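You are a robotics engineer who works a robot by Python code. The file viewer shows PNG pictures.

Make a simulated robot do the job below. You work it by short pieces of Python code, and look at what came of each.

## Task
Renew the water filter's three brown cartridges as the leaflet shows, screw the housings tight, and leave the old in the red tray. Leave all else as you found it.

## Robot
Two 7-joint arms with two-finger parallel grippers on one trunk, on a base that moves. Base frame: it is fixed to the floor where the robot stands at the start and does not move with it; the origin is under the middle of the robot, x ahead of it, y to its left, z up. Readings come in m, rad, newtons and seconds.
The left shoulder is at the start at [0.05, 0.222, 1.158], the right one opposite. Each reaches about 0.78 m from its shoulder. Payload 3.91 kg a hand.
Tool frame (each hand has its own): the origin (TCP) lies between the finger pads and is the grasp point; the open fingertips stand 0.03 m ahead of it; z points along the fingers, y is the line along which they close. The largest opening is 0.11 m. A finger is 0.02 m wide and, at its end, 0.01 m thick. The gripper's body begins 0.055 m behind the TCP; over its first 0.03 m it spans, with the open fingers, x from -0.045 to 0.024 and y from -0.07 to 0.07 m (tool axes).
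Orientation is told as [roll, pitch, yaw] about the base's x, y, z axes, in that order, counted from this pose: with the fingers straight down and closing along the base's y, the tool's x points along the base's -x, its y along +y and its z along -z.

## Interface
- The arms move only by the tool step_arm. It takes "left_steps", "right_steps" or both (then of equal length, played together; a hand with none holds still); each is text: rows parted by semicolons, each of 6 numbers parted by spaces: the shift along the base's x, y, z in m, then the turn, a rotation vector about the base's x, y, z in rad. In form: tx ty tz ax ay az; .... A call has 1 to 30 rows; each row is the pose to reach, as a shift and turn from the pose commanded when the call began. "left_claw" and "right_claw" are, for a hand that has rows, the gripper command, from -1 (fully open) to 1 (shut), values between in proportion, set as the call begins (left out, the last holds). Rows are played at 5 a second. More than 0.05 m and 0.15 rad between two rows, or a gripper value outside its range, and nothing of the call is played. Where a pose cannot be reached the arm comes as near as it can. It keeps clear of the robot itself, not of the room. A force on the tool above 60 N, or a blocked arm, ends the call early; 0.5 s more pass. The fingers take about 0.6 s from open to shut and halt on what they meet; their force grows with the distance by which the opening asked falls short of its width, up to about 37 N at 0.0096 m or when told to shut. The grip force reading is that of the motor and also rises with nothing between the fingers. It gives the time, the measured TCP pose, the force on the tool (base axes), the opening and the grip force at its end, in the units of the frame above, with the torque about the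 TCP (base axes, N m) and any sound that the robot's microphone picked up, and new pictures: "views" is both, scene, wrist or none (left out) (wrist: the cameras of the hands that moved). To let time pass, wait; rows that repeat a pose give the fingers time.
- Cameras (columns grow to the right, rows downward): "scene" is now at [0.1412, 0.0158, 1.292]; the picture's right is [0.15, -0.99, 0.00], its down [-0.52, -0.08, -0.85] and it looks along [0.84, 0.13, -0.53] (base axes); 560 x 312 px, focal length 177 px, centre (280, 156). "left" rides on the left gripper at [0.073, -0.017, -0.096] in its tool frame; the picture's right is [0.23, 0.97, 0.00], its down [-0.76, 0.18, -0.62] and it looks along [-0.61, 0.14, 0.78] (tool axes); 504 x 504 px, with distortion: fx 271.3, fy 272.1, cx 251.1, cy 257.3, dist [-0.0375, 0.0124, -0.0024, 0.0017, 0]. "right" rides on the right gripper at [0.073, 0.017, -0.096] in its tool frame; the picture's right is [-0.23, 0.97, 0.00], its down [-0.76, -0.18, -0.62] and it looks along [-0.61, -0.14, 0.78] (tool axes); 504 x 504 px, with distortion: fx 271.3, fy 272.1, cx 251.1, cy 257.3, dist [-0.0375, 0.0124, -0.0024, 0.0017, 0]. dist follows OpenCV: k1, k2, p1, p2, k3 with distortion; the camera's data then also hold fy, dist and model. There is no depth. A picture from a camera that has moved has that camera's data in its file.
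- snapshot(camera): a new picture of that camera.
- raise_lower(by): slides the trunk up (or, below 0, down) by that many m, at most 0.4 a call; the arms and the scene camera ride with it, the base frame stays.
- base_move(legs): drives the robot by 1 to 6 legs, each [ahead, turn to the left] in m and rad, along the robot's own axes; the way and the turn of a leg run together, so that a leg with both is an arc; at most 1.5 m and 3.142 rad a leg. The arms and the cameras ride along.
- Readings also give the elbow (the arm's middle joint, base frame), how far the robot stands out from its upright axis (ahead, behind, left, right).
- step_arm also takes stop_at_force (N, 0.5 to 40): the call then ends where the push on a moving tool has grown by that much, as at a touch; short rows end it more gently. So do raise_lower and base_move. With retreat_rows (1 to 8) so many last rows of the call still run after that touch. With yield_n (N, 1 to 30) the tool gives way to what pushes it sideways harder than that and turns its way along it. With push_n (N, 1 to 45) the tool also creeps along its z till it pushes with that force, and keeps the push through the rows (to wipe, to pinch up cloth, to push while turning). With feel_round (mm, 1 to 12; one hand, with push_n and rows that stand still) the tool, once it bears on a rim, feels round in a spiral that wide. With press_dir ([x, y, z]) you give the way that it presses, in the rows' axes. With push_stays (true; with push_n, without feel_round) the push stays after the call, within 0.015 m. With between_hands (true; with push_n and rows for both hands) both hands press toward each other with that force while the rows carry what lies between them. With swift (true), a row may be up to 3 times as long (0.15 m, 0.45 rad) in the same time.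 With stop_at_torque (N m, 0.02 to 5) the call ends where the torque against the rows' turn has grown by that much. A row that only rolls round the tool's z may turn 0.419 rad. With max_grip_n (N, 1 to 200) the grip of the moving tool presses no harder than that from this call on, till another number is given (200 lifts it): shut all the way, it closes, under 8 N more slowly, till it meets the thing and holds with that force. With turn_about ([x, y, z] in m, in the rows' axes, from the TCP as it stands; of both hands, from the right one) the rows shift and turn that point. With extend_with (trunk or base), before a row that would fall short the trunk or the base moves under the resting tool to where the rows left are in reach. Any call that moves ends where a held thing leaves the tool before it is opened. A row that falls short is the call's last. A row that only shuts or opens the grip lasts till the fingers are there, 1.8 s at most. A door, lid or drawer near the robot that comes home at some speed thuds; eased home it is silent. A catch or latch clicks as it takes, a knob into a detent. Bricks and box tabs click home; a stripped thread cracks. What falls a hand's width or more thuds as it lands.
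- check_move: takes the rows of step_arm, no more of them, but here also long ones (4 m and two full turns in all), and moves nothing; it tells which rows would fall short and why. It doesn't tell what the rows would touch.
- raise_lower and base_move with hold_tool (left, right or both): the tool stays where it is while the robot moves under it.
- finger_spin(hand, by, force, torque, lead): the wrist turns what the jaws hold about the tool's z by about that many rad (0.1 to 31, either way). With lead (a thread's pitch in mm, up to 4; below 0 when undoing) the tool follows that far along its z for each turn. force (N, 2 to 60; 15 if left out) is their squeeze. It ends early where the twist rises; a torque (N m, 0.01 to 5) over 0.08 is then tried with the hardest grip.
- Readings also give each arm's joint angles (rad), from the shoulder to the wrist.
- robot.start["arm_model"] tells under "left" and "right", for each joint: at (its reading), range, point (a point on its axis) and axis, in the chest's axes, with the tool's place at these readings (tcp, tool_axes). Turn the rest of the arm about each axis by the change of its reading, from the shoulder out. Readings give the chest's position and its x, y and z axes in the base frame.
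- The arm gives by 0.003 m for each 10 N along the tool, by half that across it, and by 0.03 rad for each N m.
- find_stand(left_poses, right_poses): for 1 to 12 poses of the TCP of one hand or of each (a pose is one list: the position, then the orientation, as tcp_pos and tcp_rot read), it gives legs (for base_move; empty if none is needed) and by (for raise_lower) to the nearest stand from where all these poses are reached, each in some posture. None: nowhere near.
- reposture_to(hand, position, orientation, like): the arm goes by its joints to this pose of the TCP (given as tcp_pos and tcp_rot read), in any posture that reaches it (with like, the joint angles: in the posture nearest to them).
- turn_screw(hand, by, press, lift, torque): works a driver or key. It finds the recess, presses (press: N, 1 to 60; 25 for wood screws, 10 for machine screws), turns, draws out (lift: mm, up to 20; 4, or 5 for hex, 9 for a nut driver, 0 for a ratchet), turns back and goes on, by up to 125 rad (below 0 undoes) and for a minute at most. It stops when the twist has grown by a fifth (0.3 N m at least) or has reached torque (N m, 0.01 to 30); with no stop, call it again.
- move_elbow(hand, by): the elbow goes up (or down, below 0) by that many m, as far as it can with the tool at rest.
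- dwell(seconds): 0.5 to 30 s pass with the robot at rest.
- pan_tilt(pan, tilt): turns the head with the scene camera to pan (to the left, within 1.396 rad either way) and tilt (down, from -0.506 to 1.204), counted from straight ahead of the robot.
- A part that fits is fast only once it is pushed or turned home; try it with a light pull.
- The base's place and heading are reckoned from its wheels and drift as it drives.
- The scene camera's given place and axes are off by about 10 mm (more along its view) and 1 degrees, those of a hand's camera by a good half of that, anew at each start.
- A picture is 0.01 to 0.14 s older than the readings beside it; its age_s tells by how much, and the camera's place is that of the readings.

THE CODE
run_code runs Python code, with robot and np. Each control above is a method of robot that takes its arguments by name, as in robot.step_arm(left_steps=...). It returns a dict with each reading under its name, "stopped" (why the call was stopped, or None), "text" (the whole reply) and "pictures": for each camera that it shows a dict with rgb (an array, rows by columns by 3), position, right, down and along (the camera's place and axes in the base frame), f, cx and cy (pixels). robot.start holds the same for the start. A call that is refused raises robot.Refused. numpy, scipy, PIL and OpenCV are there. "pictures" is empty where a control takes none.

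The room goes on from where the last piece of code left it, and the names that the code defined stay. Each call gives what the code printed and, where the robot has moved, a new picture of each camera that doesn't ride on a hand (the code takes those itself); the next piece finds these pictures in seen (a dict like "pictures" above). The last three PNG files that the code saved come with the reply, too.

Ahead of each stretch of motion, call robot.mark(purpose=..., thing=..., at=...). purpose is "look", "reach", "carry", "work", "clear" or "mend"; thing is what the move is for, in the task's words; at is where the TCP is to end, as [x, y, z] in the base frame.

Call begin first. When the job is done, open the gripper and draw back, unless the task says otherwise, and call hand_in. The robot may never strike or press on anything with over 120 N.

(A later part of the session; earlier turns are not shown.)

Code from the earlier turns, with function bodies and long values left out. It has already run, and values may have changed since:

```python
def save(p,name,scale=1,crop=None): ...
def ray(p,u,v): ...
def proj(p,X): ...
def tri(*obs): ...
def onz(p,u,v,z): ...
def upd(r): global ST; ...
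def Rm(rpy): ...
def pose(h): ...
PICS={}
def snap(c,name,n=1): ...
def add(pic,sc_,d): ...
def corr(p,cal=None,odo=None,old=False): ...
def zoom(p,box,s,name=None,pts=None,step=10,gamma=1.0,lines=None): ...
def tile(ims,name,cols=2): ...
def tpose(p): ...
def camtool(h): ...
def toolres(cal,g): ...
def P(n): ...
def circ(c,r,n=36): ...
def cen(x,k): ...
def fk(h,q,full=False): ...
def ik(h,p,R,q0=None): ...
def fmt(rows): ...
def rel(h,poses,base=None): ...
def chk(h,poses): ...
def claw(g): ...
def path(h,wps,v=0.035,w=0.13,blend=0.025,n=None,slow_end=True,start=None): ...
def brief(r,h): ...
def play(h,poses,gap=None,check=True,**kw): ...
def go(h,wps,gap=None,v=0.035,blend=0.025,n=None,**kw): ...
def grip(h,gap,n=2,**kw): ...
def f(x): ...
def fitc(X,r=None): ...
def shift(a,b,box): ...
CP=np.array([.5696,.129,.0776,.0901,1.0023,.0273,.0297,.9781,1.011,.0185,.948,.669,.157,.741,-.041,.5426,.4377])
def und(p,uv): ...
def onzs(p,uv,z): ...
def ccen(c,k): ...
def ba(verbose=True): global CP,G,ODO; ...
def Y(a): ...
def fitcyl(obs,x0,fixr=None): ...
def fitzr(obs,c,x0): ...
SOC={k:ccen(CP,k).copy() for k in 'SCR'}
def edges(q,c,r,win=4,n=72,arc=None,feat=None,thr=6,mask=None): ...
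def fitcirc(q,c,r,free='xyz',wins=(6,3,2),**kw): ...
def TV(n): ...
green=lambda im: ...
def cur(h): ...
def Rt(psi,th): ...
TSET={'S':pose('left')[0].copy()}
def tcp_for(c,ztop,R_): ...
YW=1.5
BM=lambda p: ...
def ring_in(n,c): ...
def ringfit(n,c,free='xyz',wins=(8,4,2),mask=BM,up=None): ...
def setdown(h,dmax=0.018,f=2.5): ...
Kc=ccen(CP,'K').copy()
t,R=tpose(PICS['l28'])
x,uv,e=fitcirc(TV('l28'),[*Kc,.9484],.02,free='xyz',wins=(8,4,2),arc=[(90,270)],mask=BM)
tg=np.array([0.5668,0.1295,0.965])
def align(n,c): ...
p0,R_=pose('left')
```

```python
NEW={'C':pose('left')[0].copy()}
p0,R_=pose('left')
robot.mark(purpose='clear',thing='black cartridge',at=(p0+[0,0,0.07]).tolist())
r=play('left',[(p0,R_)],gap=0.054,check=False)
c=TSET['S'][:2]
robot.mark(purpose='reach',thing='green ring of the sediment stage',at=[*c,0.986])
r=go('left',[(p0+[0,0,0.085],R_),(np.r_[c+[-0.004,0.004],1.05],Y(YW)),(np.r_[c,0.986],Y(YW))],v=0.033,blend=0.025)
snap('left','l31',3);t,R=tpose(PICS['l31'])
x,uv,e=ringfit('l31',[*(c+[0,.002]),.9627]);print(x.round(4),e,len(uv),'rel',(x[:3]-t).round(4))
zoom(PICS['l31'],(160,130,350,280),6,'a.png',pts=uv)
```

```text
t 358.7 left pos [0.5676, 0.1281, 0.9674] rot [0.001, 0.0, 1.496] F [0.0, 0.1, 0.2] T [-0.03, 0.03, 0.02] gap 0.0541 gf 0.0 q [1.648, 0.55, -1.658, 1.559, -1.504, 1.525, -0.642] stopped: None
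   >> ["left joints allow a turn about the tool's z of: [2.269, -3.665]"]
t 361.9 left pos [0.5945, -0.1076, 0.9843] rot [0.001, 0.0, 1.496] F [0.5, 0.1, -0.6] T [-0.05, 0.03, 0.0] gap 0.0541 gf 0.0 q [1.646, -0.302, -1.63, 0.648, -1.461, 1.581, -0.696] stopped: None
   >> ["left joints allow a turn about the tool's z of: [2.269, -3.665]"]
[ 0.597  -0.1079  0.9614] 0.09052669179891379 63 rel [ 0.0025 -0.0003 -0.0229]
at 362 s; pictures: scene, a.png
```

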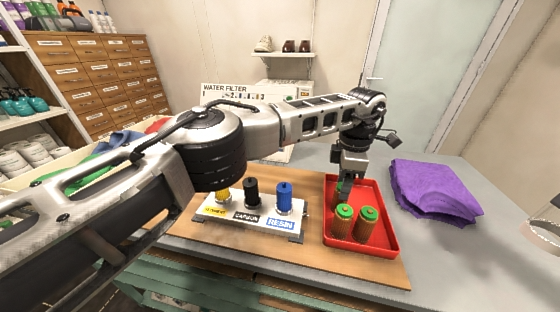

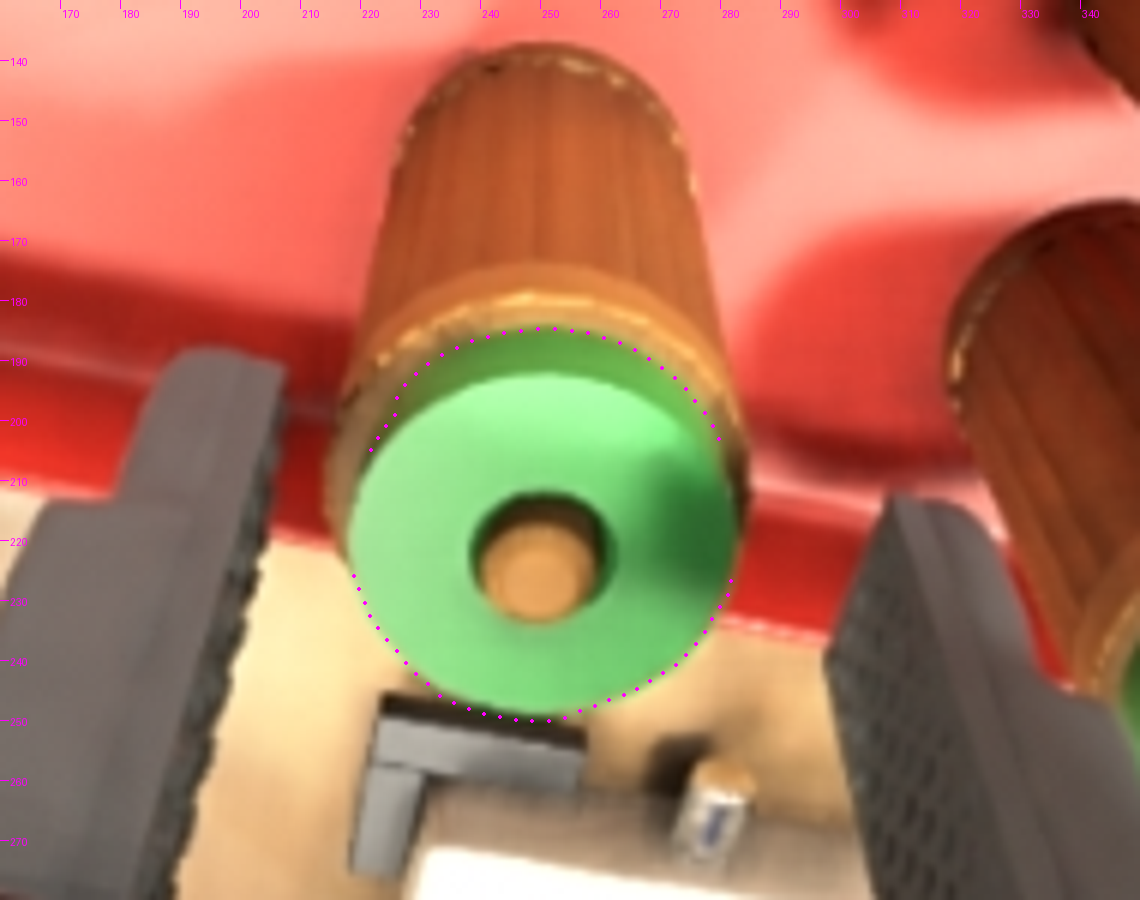

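```python
p0,R_=pose('left')
r=play('left',[(p0+[0.0028,-0.0008,0],R_)]*6,gap=0.0,max_grip_n=15,check=False)
if 0.031<r['left_finger_gap']<0.036:
    robot.mark(purpose='carry',thing='green ring of the sediment stage',at=[*SOC['S'],1.008])
    p0,R_=pose('left')
    r=play('left',[(p0+[0,0,d],R_) for d in (0.004,0.009,0.015,0.022)])
snap('left','l32',3);t,R=tpose(PICS['l32'])
x,uv,e=ringfit('l32',t+[0,0,-.023]);print(x.round(4),e,len(uv),'rel',(x[:3]-t).round(4))
zoom(PICS['l32'],(160,110,350,280),6,'a.png',pts=uv)
snap('scene','s11',2);zoom(PICS['s11'],(300,160,400,260),9,'s.png',step=0)
```

```text
t 363.2 left pos [0.5981, -0.1063, 0.9851] rot [0.002, 0.0, 1.497] F [-0.7, 0.1, 0.4] T [0.04, 0.0, 0.0] gap 0.039 gf 12.6 q [1.644, -0.316, -1.63, 0.613, -1.461, 1.583, -0.717] stopped: None
   >> ["left joints allow a turn about the tool's z of: [2.269, -3.665]"]
[ 0.5973 -0.107   0.9625] 0.13297126327504843 62 rel [-0.0008 -0.0007 -0.0226]
at 363 s; pictures: scene, a.png, s.png
```

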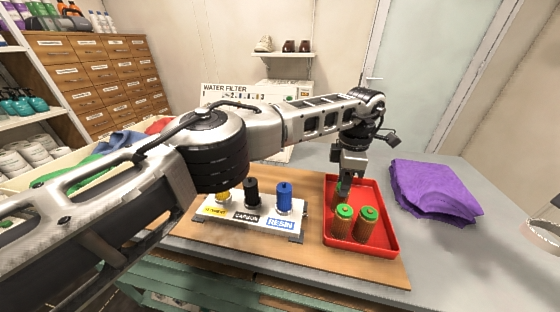

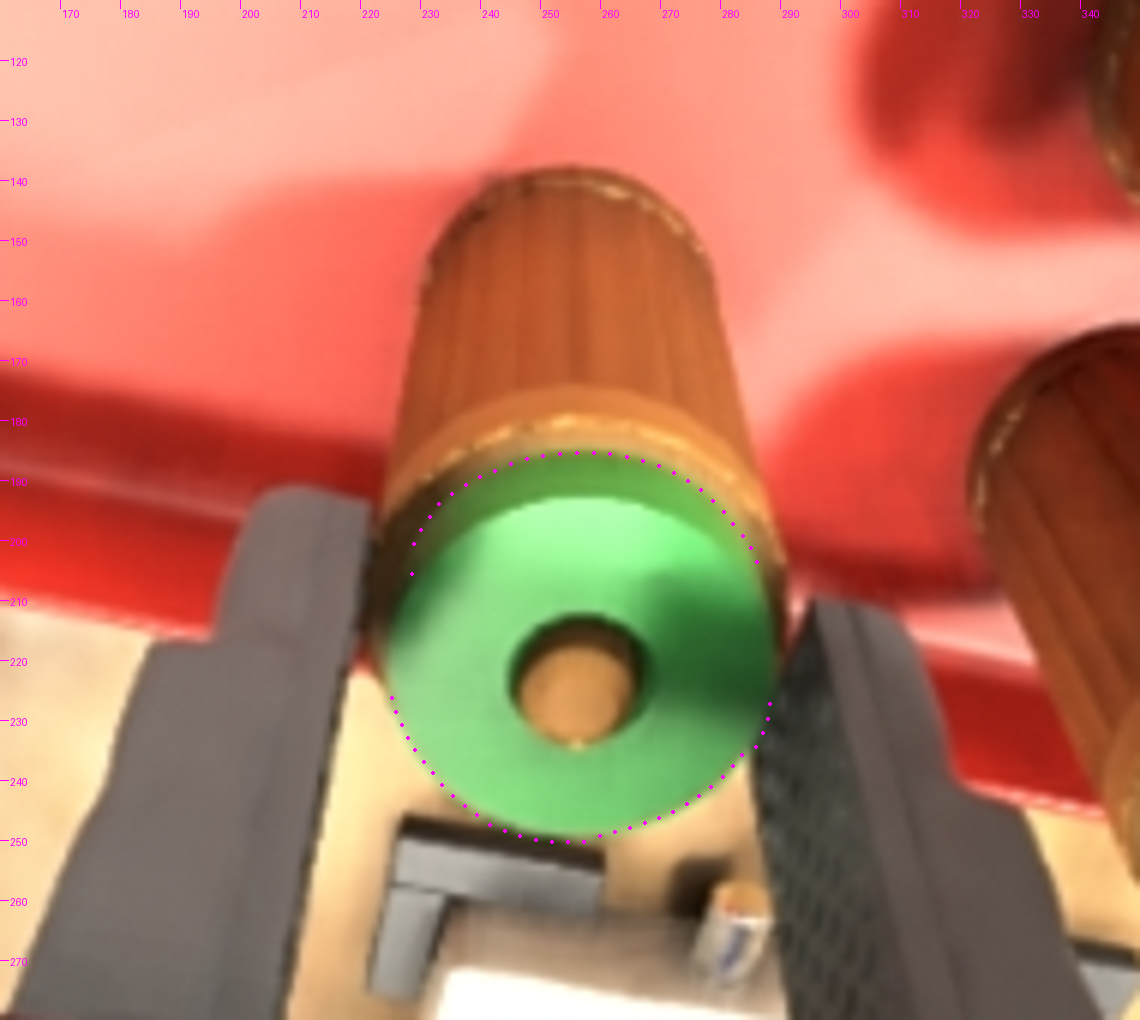

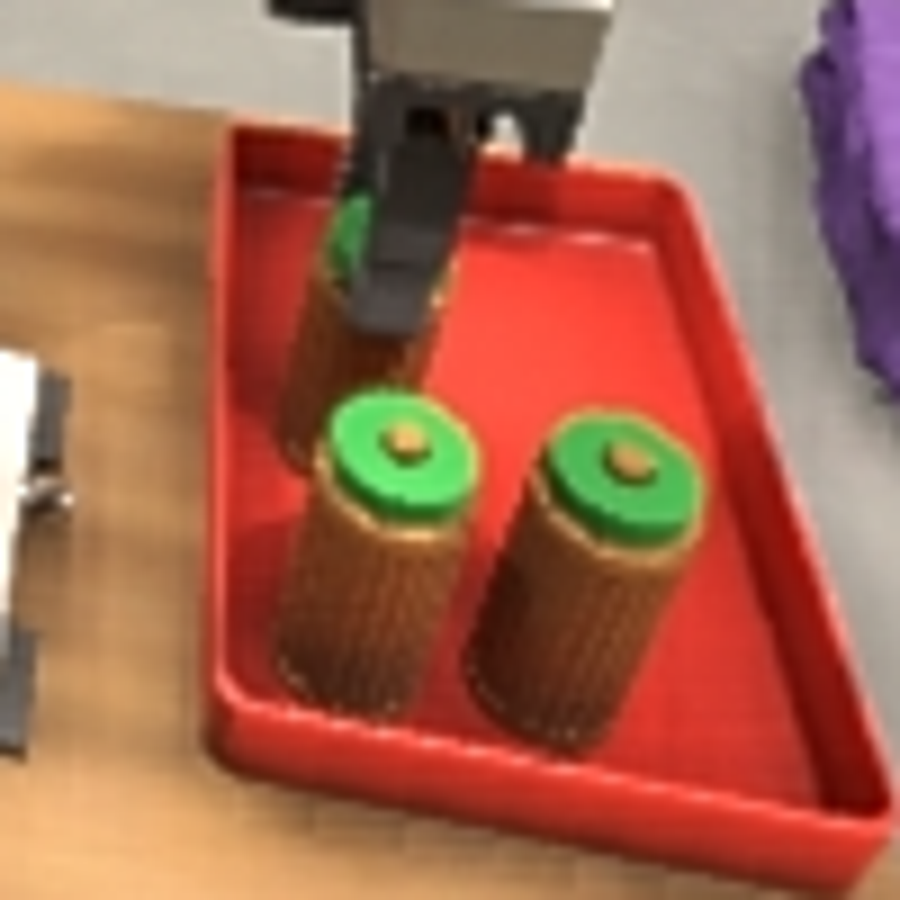

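```python
p0,R_=pose('left');pg=p0+[-0.0003,-0.002,0.0035]
robot.mark(purpose='mend',thing='green ring of the sediment stage',at=pg.tolist())
r=play('left',[(p0,R_),(p0,R_),(pg,R_)],gap=0.047,check=False)
r=grip('left',0.0,n=1,max_grip_n=15)
snap('left','l33',3);t,R=tpose(PICS['l33'])
x,uv,e=ringfit('l33',t+[0,0,-.026]);print(x.round(4),e,len(uv),'rel',(x[:3]-t).round(4))
zoom(PICS['l33'],(160,110,350,280),6,'a.png',pts=uv)
```

```text
t 364.4 left pos [0.5965, -0.1111, 0.9877] rot [0.002, 0.0, 1.497] F [1.0, 0.1, 0.1] T [0.03, 0.02, 0.02] gap 0.0471 gf 0.0 q [1.651, -0.332, -1.627, 0.592, -1.459, 1.59, -0.724] stopped: None
   >> ["left joints allow a turn about the tool's z of: [2.269, -3.665]"]
t 365.6 left pos [0.5966, -0.1111, 0.9877] rot [0.002, 0.0, 1.497] F [-0.2, -0.1, 0.2] T [0.01, -0.02, 0.01] gap 0.0331 gf 14.0 q [1.651, -0.332, -1.627, 0.59, -1.459, 1.59, -0.724] stopped: None
   >> ["left joints allow a turn about the tool's z of: [2.269, -3.665]"]
[ 0.5963 -0.1089  0.9621] 0.2194382438945007 61 rel [-0.0003  0.0022 -0.0256]
at 366 s; pictures: scene, a.png
```

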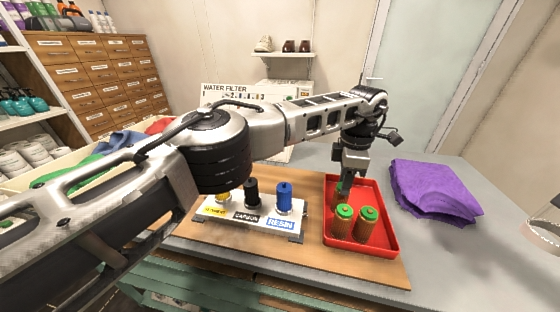

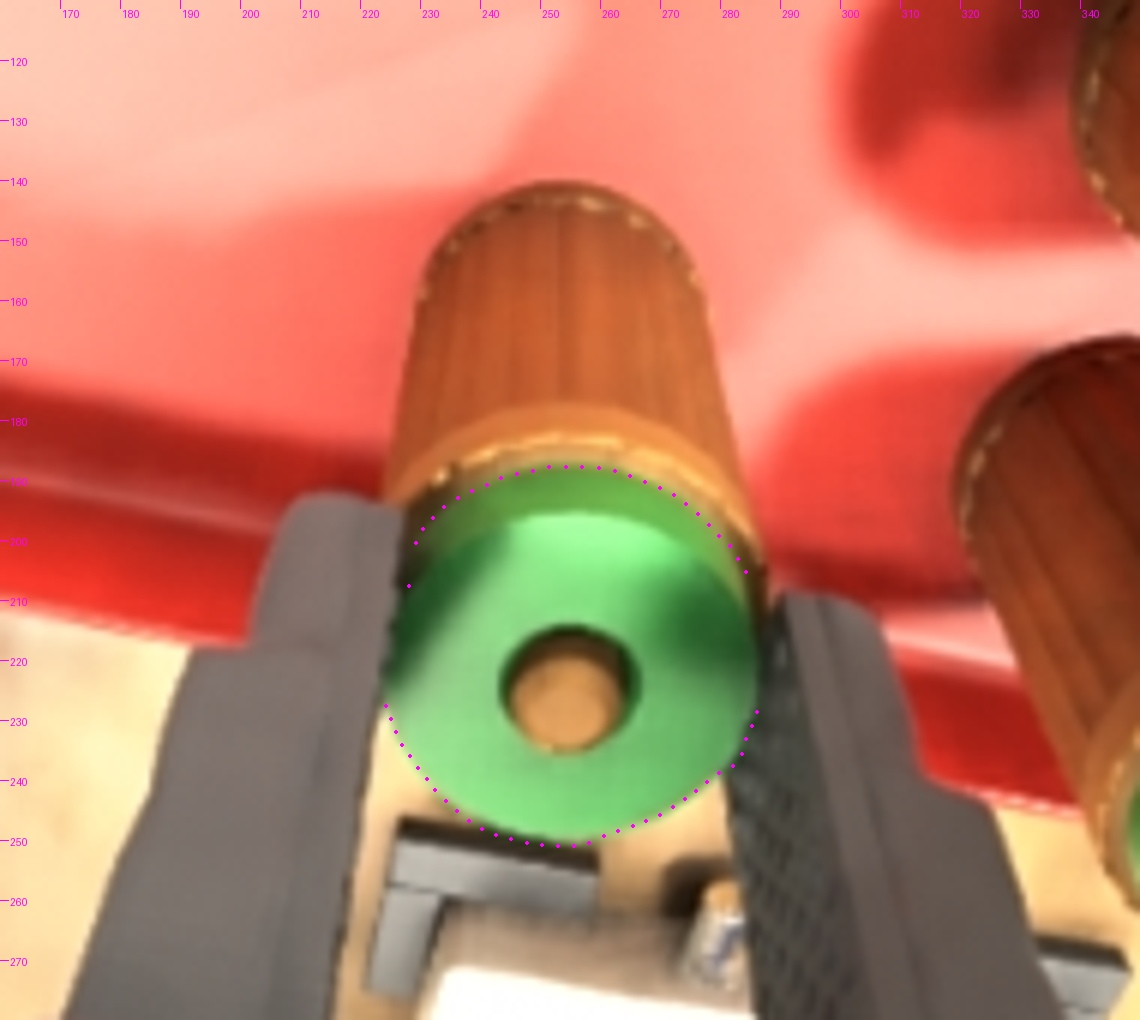

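```python
RREF=dict(rel=x[:3]-t,pic='l33')
robot.mark(purpose='carry',thing='green ring of the sediment stage',at=[*SOC['S'],1.010])
p0,R_=pose('left')
r=play('left',[(p0+[0,0,d],R_) for d in (0.003,0.007,0.012,0.018,0.025)])
snap('left','l34',3);t,R=tpose(PICS['l34'])
x,uv,e=ringfit('l34',t+[0,0.002,-.026]);print(x.round(4),e,len(uv),'rel',(x[:3]-t).round(4))
zoom(PICS['l34'],(160,110,350,280),6,'a.png',pts=uv)
```

```text
t 367.0 left pos [0.5972, -0.11, 1.0134] rot [0.002, 0.0, 1.497] F [0.3, 0.9, 0.2] T [0.02, 0.0, 0.05] gap 0.0331 gf 13.3 q [1.696, -0.346, -1.604, 0.557, -1.442, 1.634, -0.742] stopped: None
   >> ["left joints allow a turn about the tool's z of: [2.269, -3.665]"]
[ 0.5968 -0.1092  0.9898] 0.15774410888460405 59 rel [-0.0004  0.0008 -0.0236]
at 367 s; pictures: scene, a.png
```

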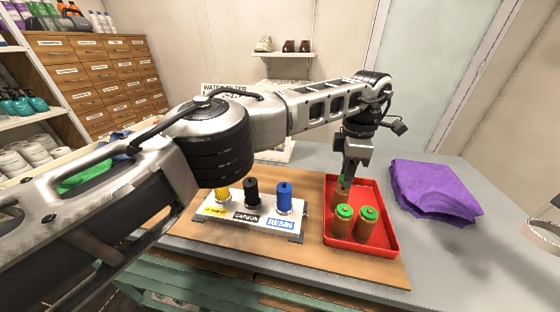

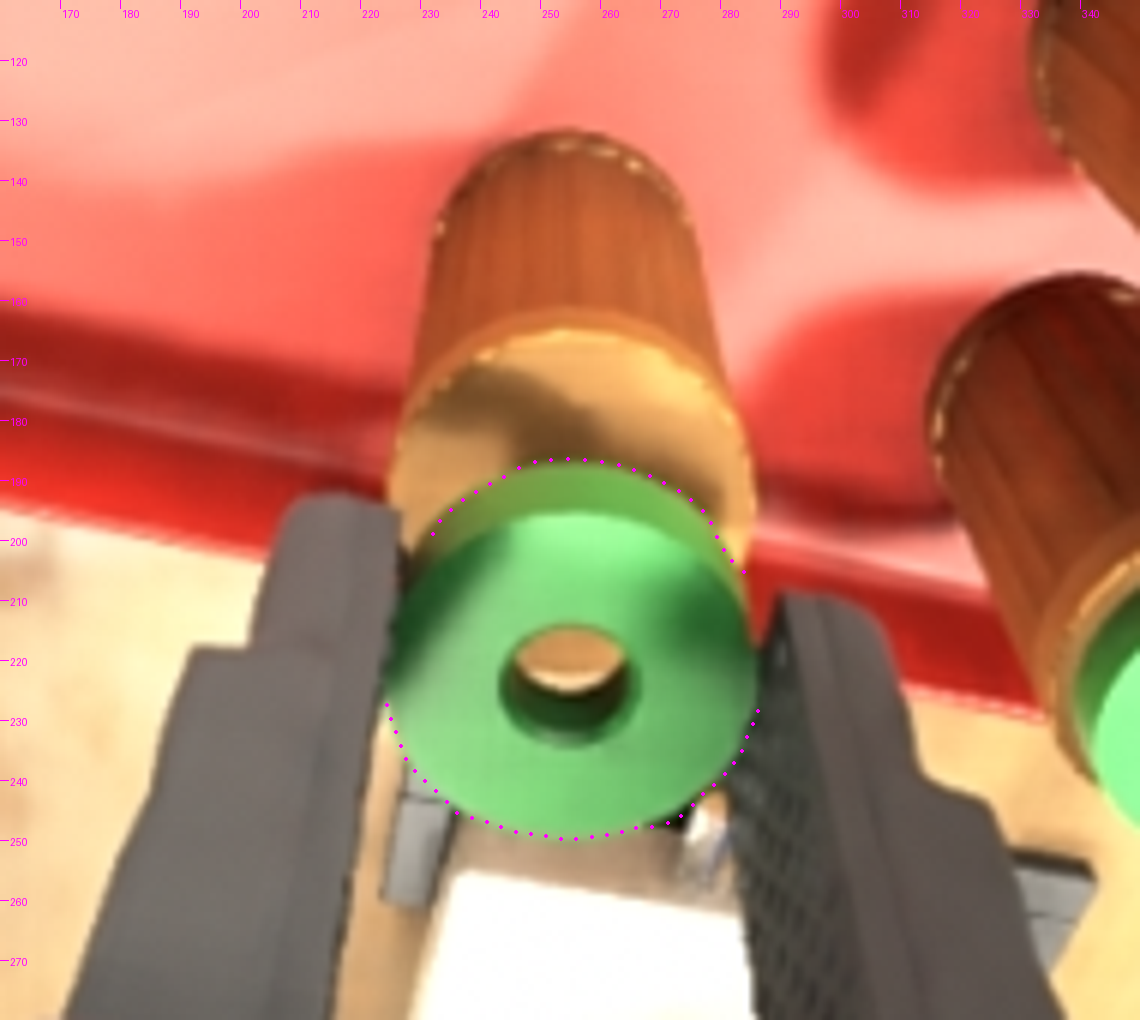

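```python
c=np.array([0.5740,0.2183])
p0,R_=pose('left')
r=go('left',[(p0+[-0.003,0.003,0.04],R_),(np.r_[c,1.058],Y(YW)),(np.r_[c,1.029],Y(YW))],v=0.035,blend=0.02)
def stubfit(n,zrel,name=None,free='xy',arc=(285,75)):
    q=TV(n);t,R=tpose(PICS[n])
    x,uv,e=fitcirc(q,t+[0,0.0,zrel-0.005],.02,free=free,wins=(6,3,2),arc=[arc],thr=2)
    if name: zoom(PICS[n],(190,120,320,260),7,name,pts=uv)
    return (x[:3]-t).round(4),round(e,2)
snap('left','l35',3)
tile([zoom(PICS[n],(200,120,310,260),7,step=10,gamma=1.5) for n in('l34','l35')],'a.png')
```

```text
t 370.2 left pos [0.5732, 0.2177, 1.0289] rot [0.002, -0.002, 1.497] F [-0.5, 0.8, 0.2] T [-0.03, -0.01, 0.04] gap 0.0331 gf 13.3 q [1.738, 0.75, -1.588, 1.55, -1.449, 1.674, -0.841] stopped: None
   >> ["left joints allow a turn about the tool's z of: [2.094, -3.84]"]
at 370 s; pictures: scene, a.png
```

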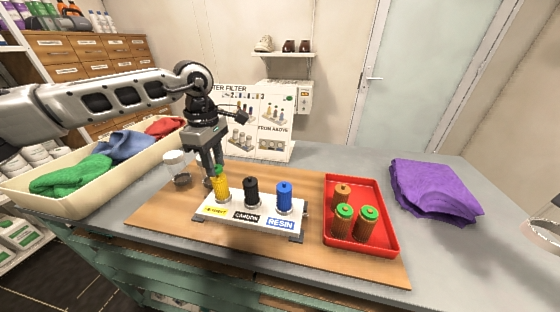

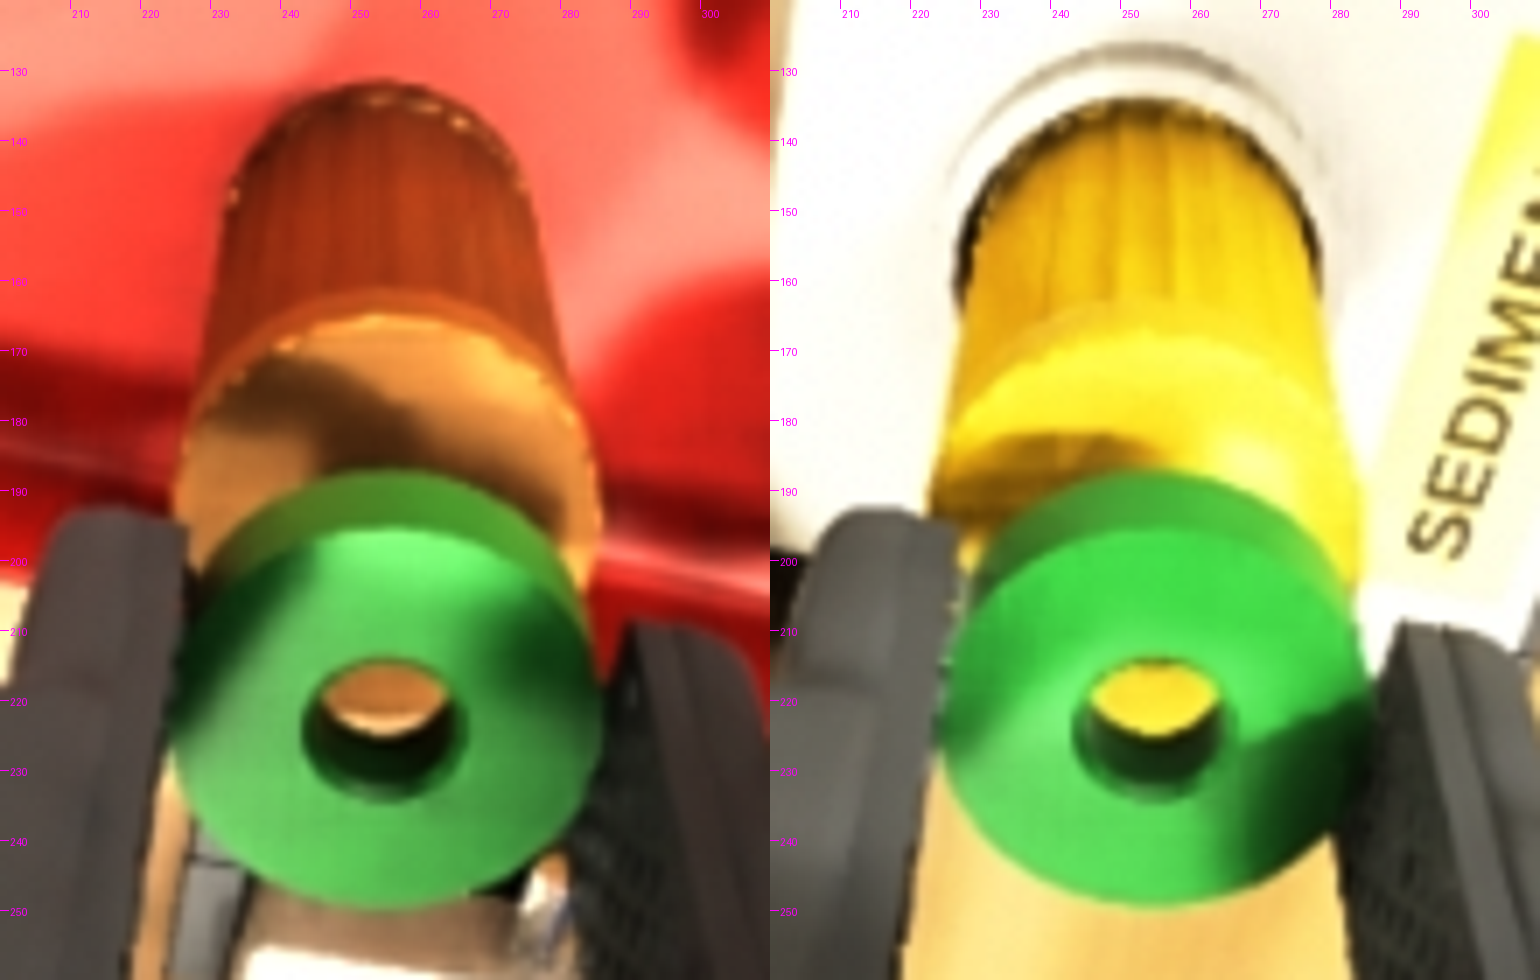

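```python
def topc(n,uv,zrel):
    q=TV(n);t,R=tpose(PICS[n]);c,e=fitc(onzs(q,uv,t[2]+zrel),0.02);return (c-t[:2]).round(4),e
Z0=-0.0345
print('l33',topc('l33',[(254.5,182.6),(241,185.5),(268,186),(232,191),(278,192.5)],Z0))
print('l34',topc('l34',[(255,164.6),(241,168),(269,168.5),(224.7,189),(285.7,193),(232,175),(279,176)],Z0-0.0257))
for dz in(.018,.019,.020): print('l35',dz,topc('l35',[(253,167.2),(239,170.5),(267,171),(222.3,192),(284.5,196),(229,178)],Z0-dz))
```

```text
l33 (array([0.0003, 0.0024]), 0.00028)
l34 (array([-0.0004,  0.0017]), 0.00018)
l35 0.018 (array([0.001 , 0.0007]), 0.00034)
l35 0.019 (array([0.0009, 0.0011]), 0.00029)
l35 0.02 (array([0.0009, 0.0014]), 0.00024)
at 370 s; pictures: none, as the robot has not moved
```

```python
p0,R_=pose('left')
robot.mark(purpose='work',thing='green ring of the sediment stage',at=(p0+[0.0009,-0.0011,-0.019]).tolist())
r=play('left',[(p0+[0.0009,-0.0011,-d],R_) for d in np.arange(0.002,0.0271,0.003)],stop_at_force=4)
snap('left','l36',2)
tile([zoom(PICS[n],(200,120,310,260),7,step=10,gamma=1.5) for n in('l33','l36')],'a.png')
```

```text
t 371.8 left pos [0.5759, 0.2171, 1.0211] rot [0.002, -0.002, 1.497] F [-0.3, 0.0, -0.8] T [-0.01, 0.01, 0.0] gap 0.0331 gf 13.5 q [1.742, 0.745, -1.618, 1.546, -1.445, 1.646, -0.843] stopped: stopped in row 5 (left hand): the force on the tool changed by as much as was asked; the commanded pose now lies on the row's line, as far along as the tool got
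   >> ["left joints allow a turn about the tool's z of: [2.094, -3.84]", "stopped in row 5 (left hand): the force on the tool changed by as much as was asked; the commanded pose now lies on the row's line, as far along as the tool got"]
at 372 s; pictures: scene, a.png
```

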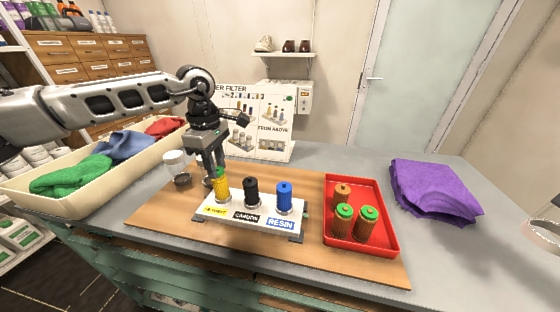

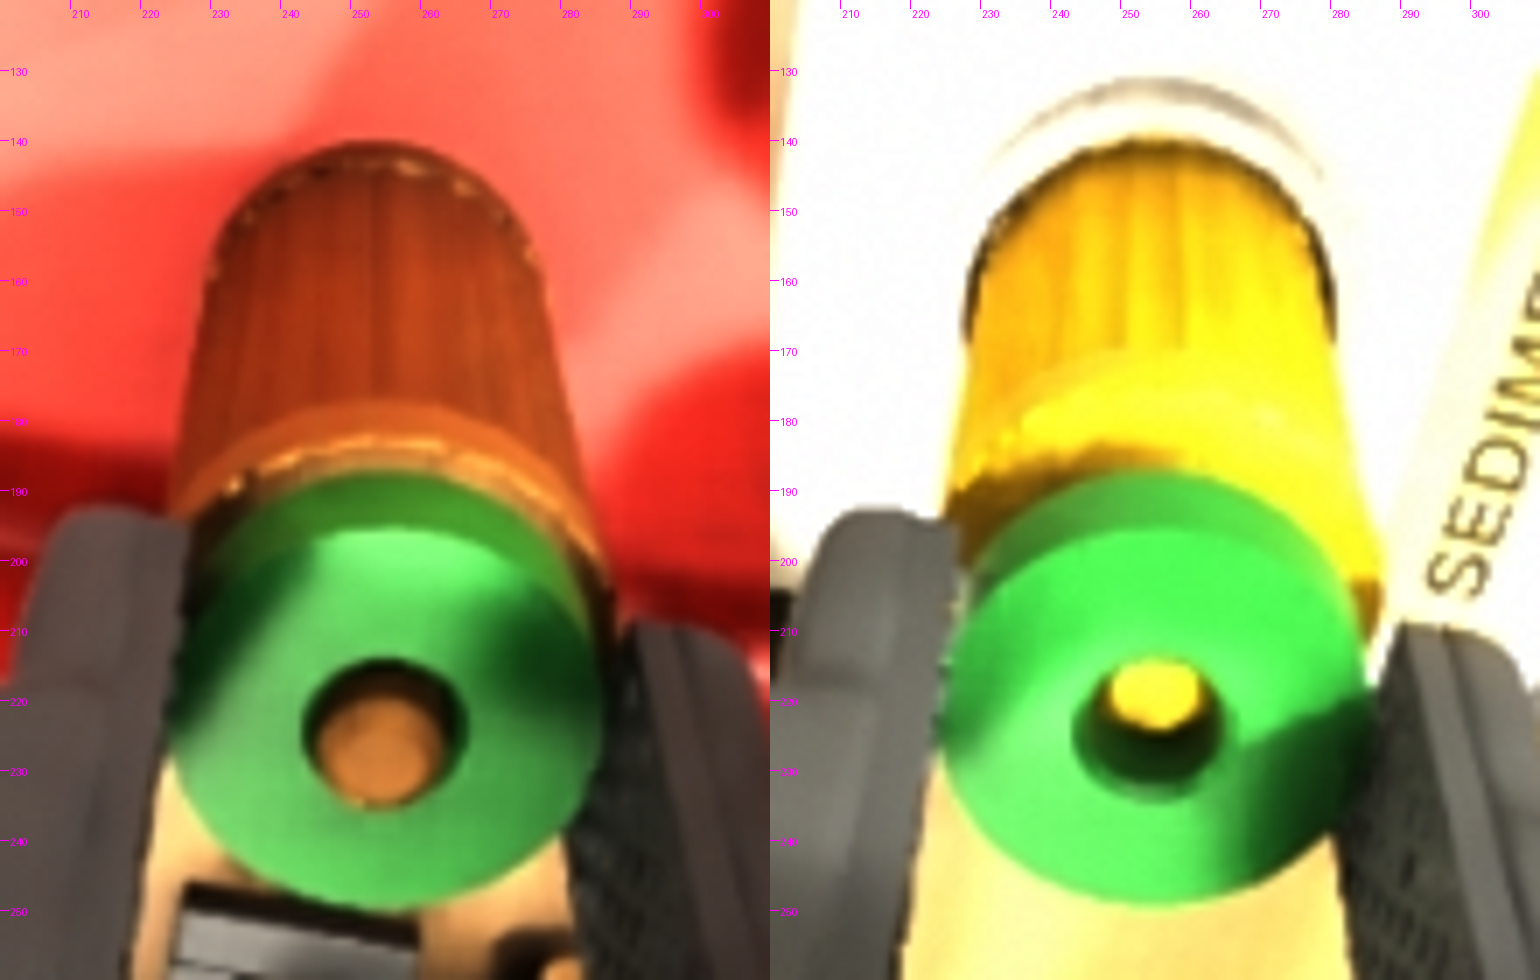

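```python
for dz in(.010,.011,.012,.013): print('l36',dz,topc('l36',[(255,173.8),(241,177),(269,177.5),(224.3,197),(287.5,201)],Z0-dz))
for n,dz in(('l35',.019),('l36',.011)):
    q=TV(n);t,R=tpose(PICS[n])
    xs,uvs,e3=fitcirc(q,[.574,.2195,.9035],.0219,free='xy',wins=(4,2),arc=[(265,95)],thr=2);print(n,xs.round(4),(xs[:2]-t[:2]).round(4),t)
zoom(PICS['l36'],(230,200,280,245),20,'a.png',gamma=1.2)
```

```text
l36 0.01 (array([-0.0004,  0.0014]), 0.00046)
l36 0.011 (array([-0.0005,  0.0017]), 0.00041)
l36 0.012 (array([-0.0006,  0.0021]), 0.00036)
l36 0.013 (array([-0.0006,  0.0025]), 0.00032)
l35 [0.5742 0.2201 0.9035 0.0219] [0.001  0.0024] [0.5732 0.2177 1.0289]
l36 [0.5752 0.2214 0.9035 0.0219] [-0.0007  0.0043] [0.5759 0.2171 1.0211]
at 372 s; pictures: a.png
```

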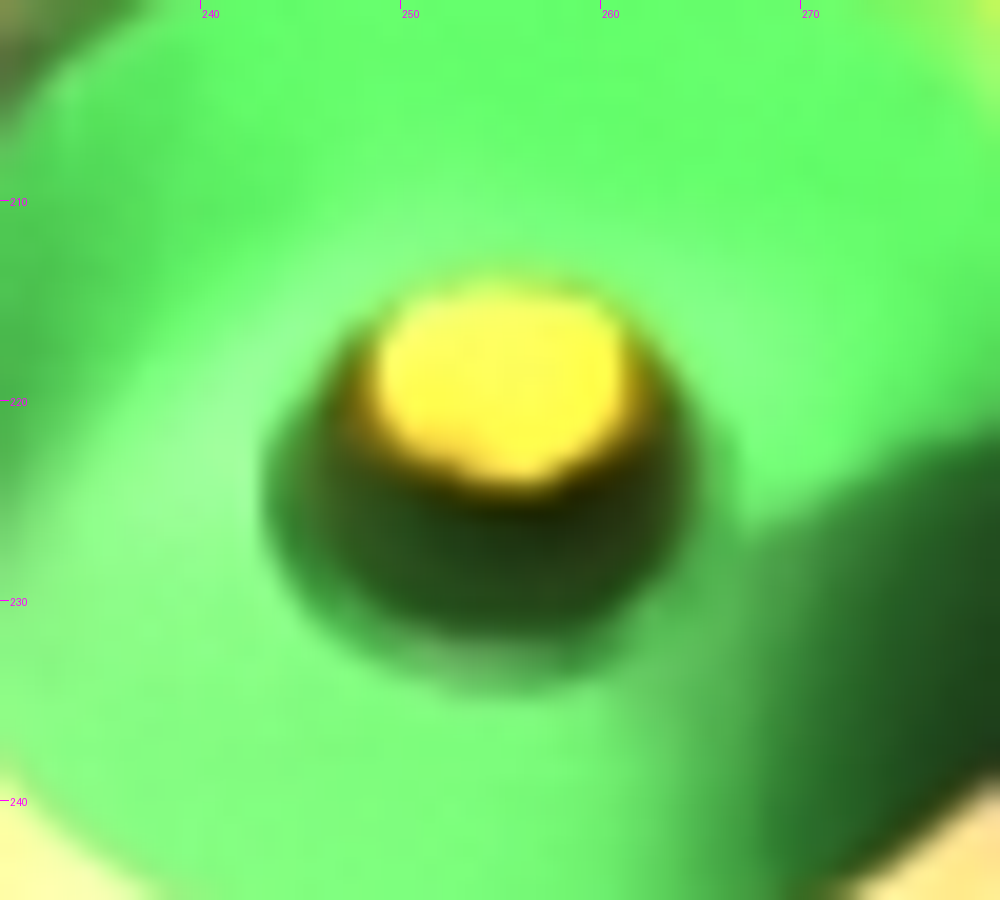

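```python
p0,R_=pose('left')
r=play('left',[(p0+[-0.0005,0.0,-d],R_) for d in np.arange(0.001,0.0191,0.003)],stop_at_force=8)
snap('left','l37',2)
tile([zoom(PICS[n],(200,120,310,260),7,step=10,gamma=1.5) for n in('l33','l37')],'a.png')
```

```text
t 373.8 left pos [0.5743, 0.2169, 1.0097] rot [0.002, -0.002, 1.497] F [0.5, 0.4, 0.2] T [0.01, 0.01, 0.02] gap 0.0331 gf 14.0 q [1.721, 0.75, -1.623, 1.559, -1.461, 1.627, -0.838] stopped: stopped in row 7 (left hand): the force on the tool changed by as much as was asked; the commanded pose now lies on the row's line, as far along as the tool got
   >> ["left joints allow a turn about the tool's z of: [2.094, -3.84]", "stopped in row 7 (left hand): the force on the tool changed by as much as was asked; the commanded pose now lies on the row's line, as far along as the tool got"]
at 374 s; pictures: scene, a.png
```

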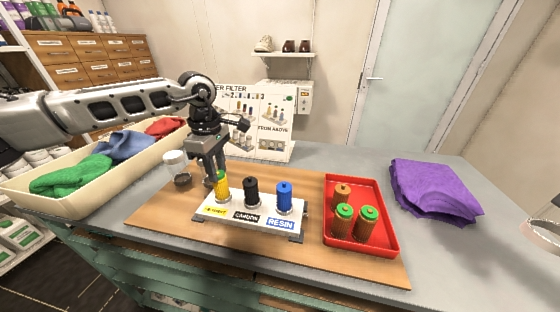

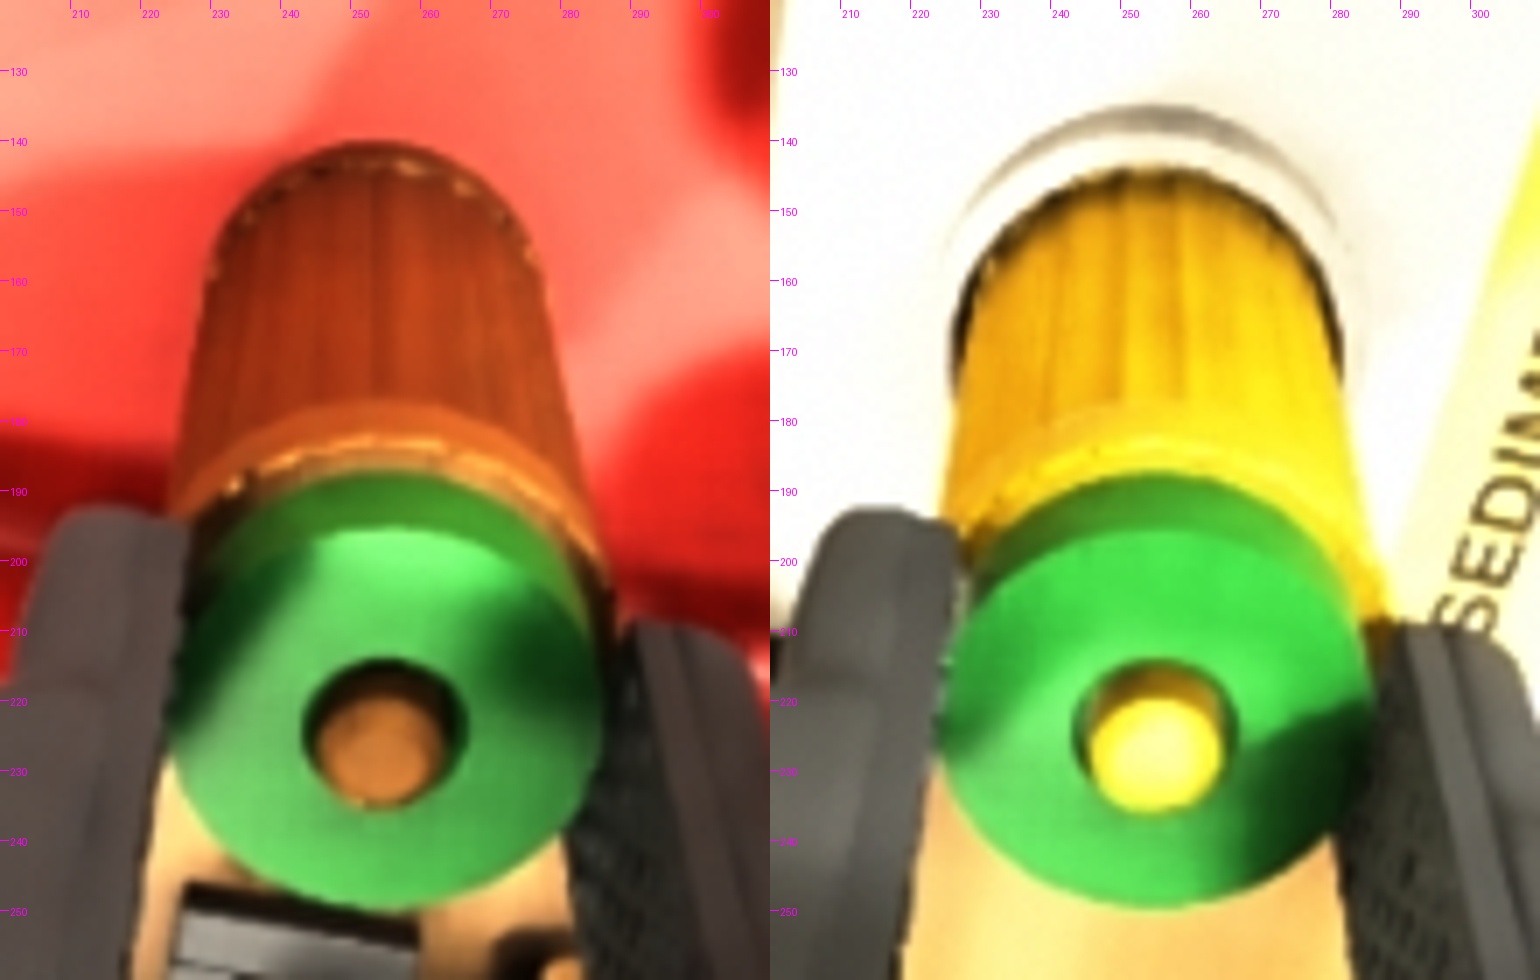

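```python
def to_ring(k,name,pic):
    c=TSET[k][:2]+[0,-0.0005];p0,R_=pose('left')
    robot.mark(purpose='reach',thing='green ring of the %s stage'%name,at=[*c,0.988])
    r=go('left',[(p0+[0,0,0.05],R_),(np.r_[c+[0,0.004],1.05],Y(YW)),(np.r_[c,0.9885],Y(YW))],v=0.035,blend=0.022)
    snap('left',pic,3);t,R=tpose(PICS[pic])
    x,uv,e=ringfit(pic,[*(c+[0,.002]),.9627]);print(x.round(4),e,len(uv),'rel',(x[:3]-t).round(4),'ref',RREF['rel'].round(4))
    tile([zoom(PICS['l33'],(200,120,310,260),7),zoom(PICS[pic],(200,120,310,260),7,pts=uv)],'a.png');return x[:3]-t
p0,R_=pose('left')
robot.mark(purpose='clear',thing='green ring of the sediment stage',at=(p0+[0,0,0.04]).tolist())
r=play('left',[(p0,R_)],gap=0.05,check=False)
rl=to_ring('C','carbon','l38')
```

```text
t 374.4 left pos [0.5743, 0.2168, 1.0096] rot [0.002, -0.002, 1.497] F [-0.6, 0.8, -0.5] T [0.04, 0.04, 0.0] gap 0.0502 gf 0.0 q [1.721, 0.749, -1.623, 1.559, -1.461, 1.625, -0.838] stopped: None
   >> ["left joints allow a turn about the tool's z of: [2.094, -3.84]"]
t 378.1 left pos [0.5205, -0.1545, 0.9879] rot [-0.004, -0.001, 1.506] F [0.5, -0.2, -0.2] T [0.02, 0.05, 0.0] gap 0.0502 gf 0.0 q [1.682, -0.312, -1.634, 0.934, -1.431, 1.555, -0.394] stopped: None
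   >> ["left joints allow a turn about the tool's z of: [2.618, -3.491]"]
[ 0.5199 -0.1533  0.9652] 0.0941897842649149 58 rel [-0.0006  0.0012 -0.0227] ref [-0.0003  0.0022 -0.0256]
at 378 s; pictures: scene, a.png
```

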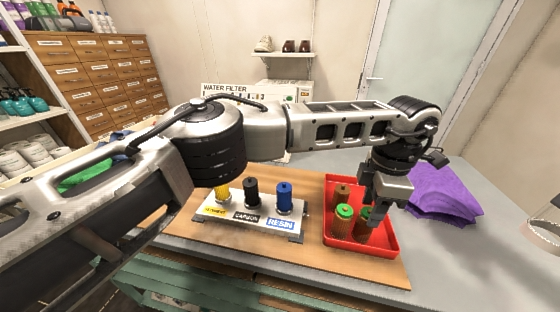

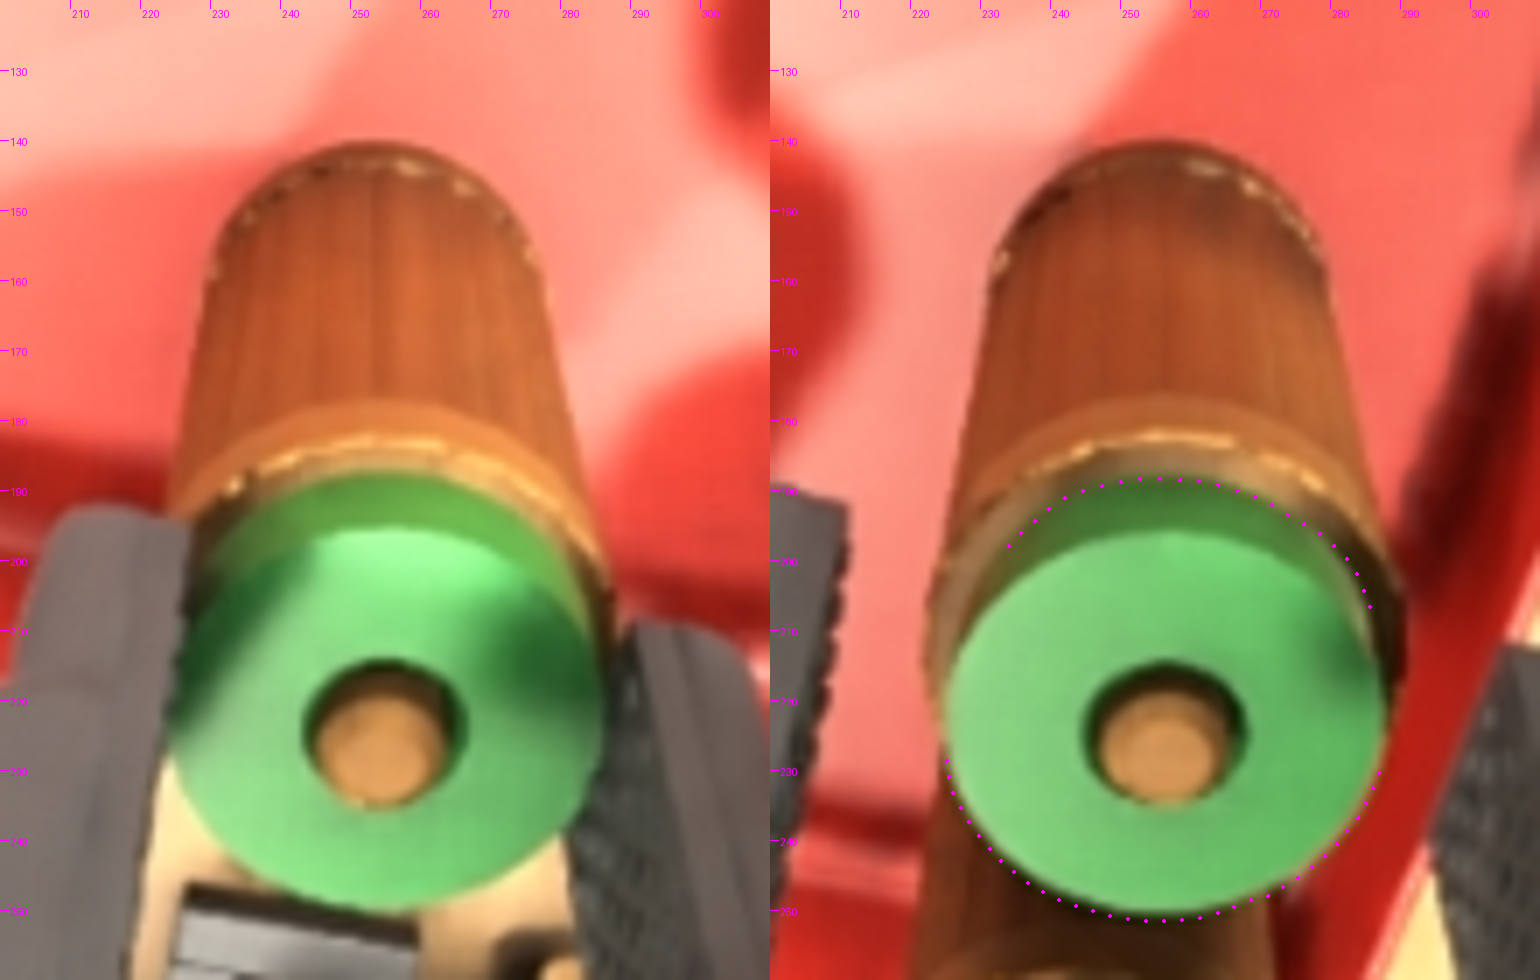

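```python
def carry_ring(c,name,pic):
    r=grip('left',0.0,n=1,max_grip_n=15)
    if not 0.031<r['left_finger_gap']<0.036: return
    robot.mark(purpose='carry',thing='green ring of the %s stage'%name,at=[*c,1.010])
    p0,R_=pose('left')
    up=[(p0+[0,0,d],R_) for d in (0.004,0.010,0.018)]
    ps=up+path('left',[(p0+[0,0.002,0.065],R_),(np.r_[c,1.058],Y(YW)),(np.r_[c,1.029],Y(YW))],v=0.035,blend=0.02,start=up[-1])
    r=play('left',ps)
    snap('left',pic,3)
    tile([zoom(PICS['l35'],(200,120,310,260),7,gamma=1.2),zoom(PICS[pic],(200,120,310,260),7,gamma=0.8)],'a.png')
carry_ring(np.array([0.5675,0.1280]),'carbon','l39')
```

```text
t 379.5 left pos [0.5207, -0.1546, 0.9881] rot [-0.002, -0.001, 1.506] F [0.1, -0.3, -0.6] T [-0.03, 0.02, 0.04] gap 0.0332 gf 14.8 q [1.682, -0.312, -1.634, 0.932, -1.429, 1.555, -0.396] stopped: None
   >> ["left joints allow a turn about the tool's z of: [2.618, -3.491]"]
t 383.1 left pos [0.5684, 0.1289, 1.0295] rot [-0.004, 0.005, 1.497] F [-0.4, 0.2, -0.5] T [0.0, 0.0, -0.02] gap 0.0332 gf 14.6 q [1.752, 0.541, -1.597, 1.532, -1.421, 1.639, -0.651] stopped: None
   >> ["left joints allow a turn about the tool's z of: [2.269, -3.665]"]
at 383 s; pictures: scene, a.png
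```

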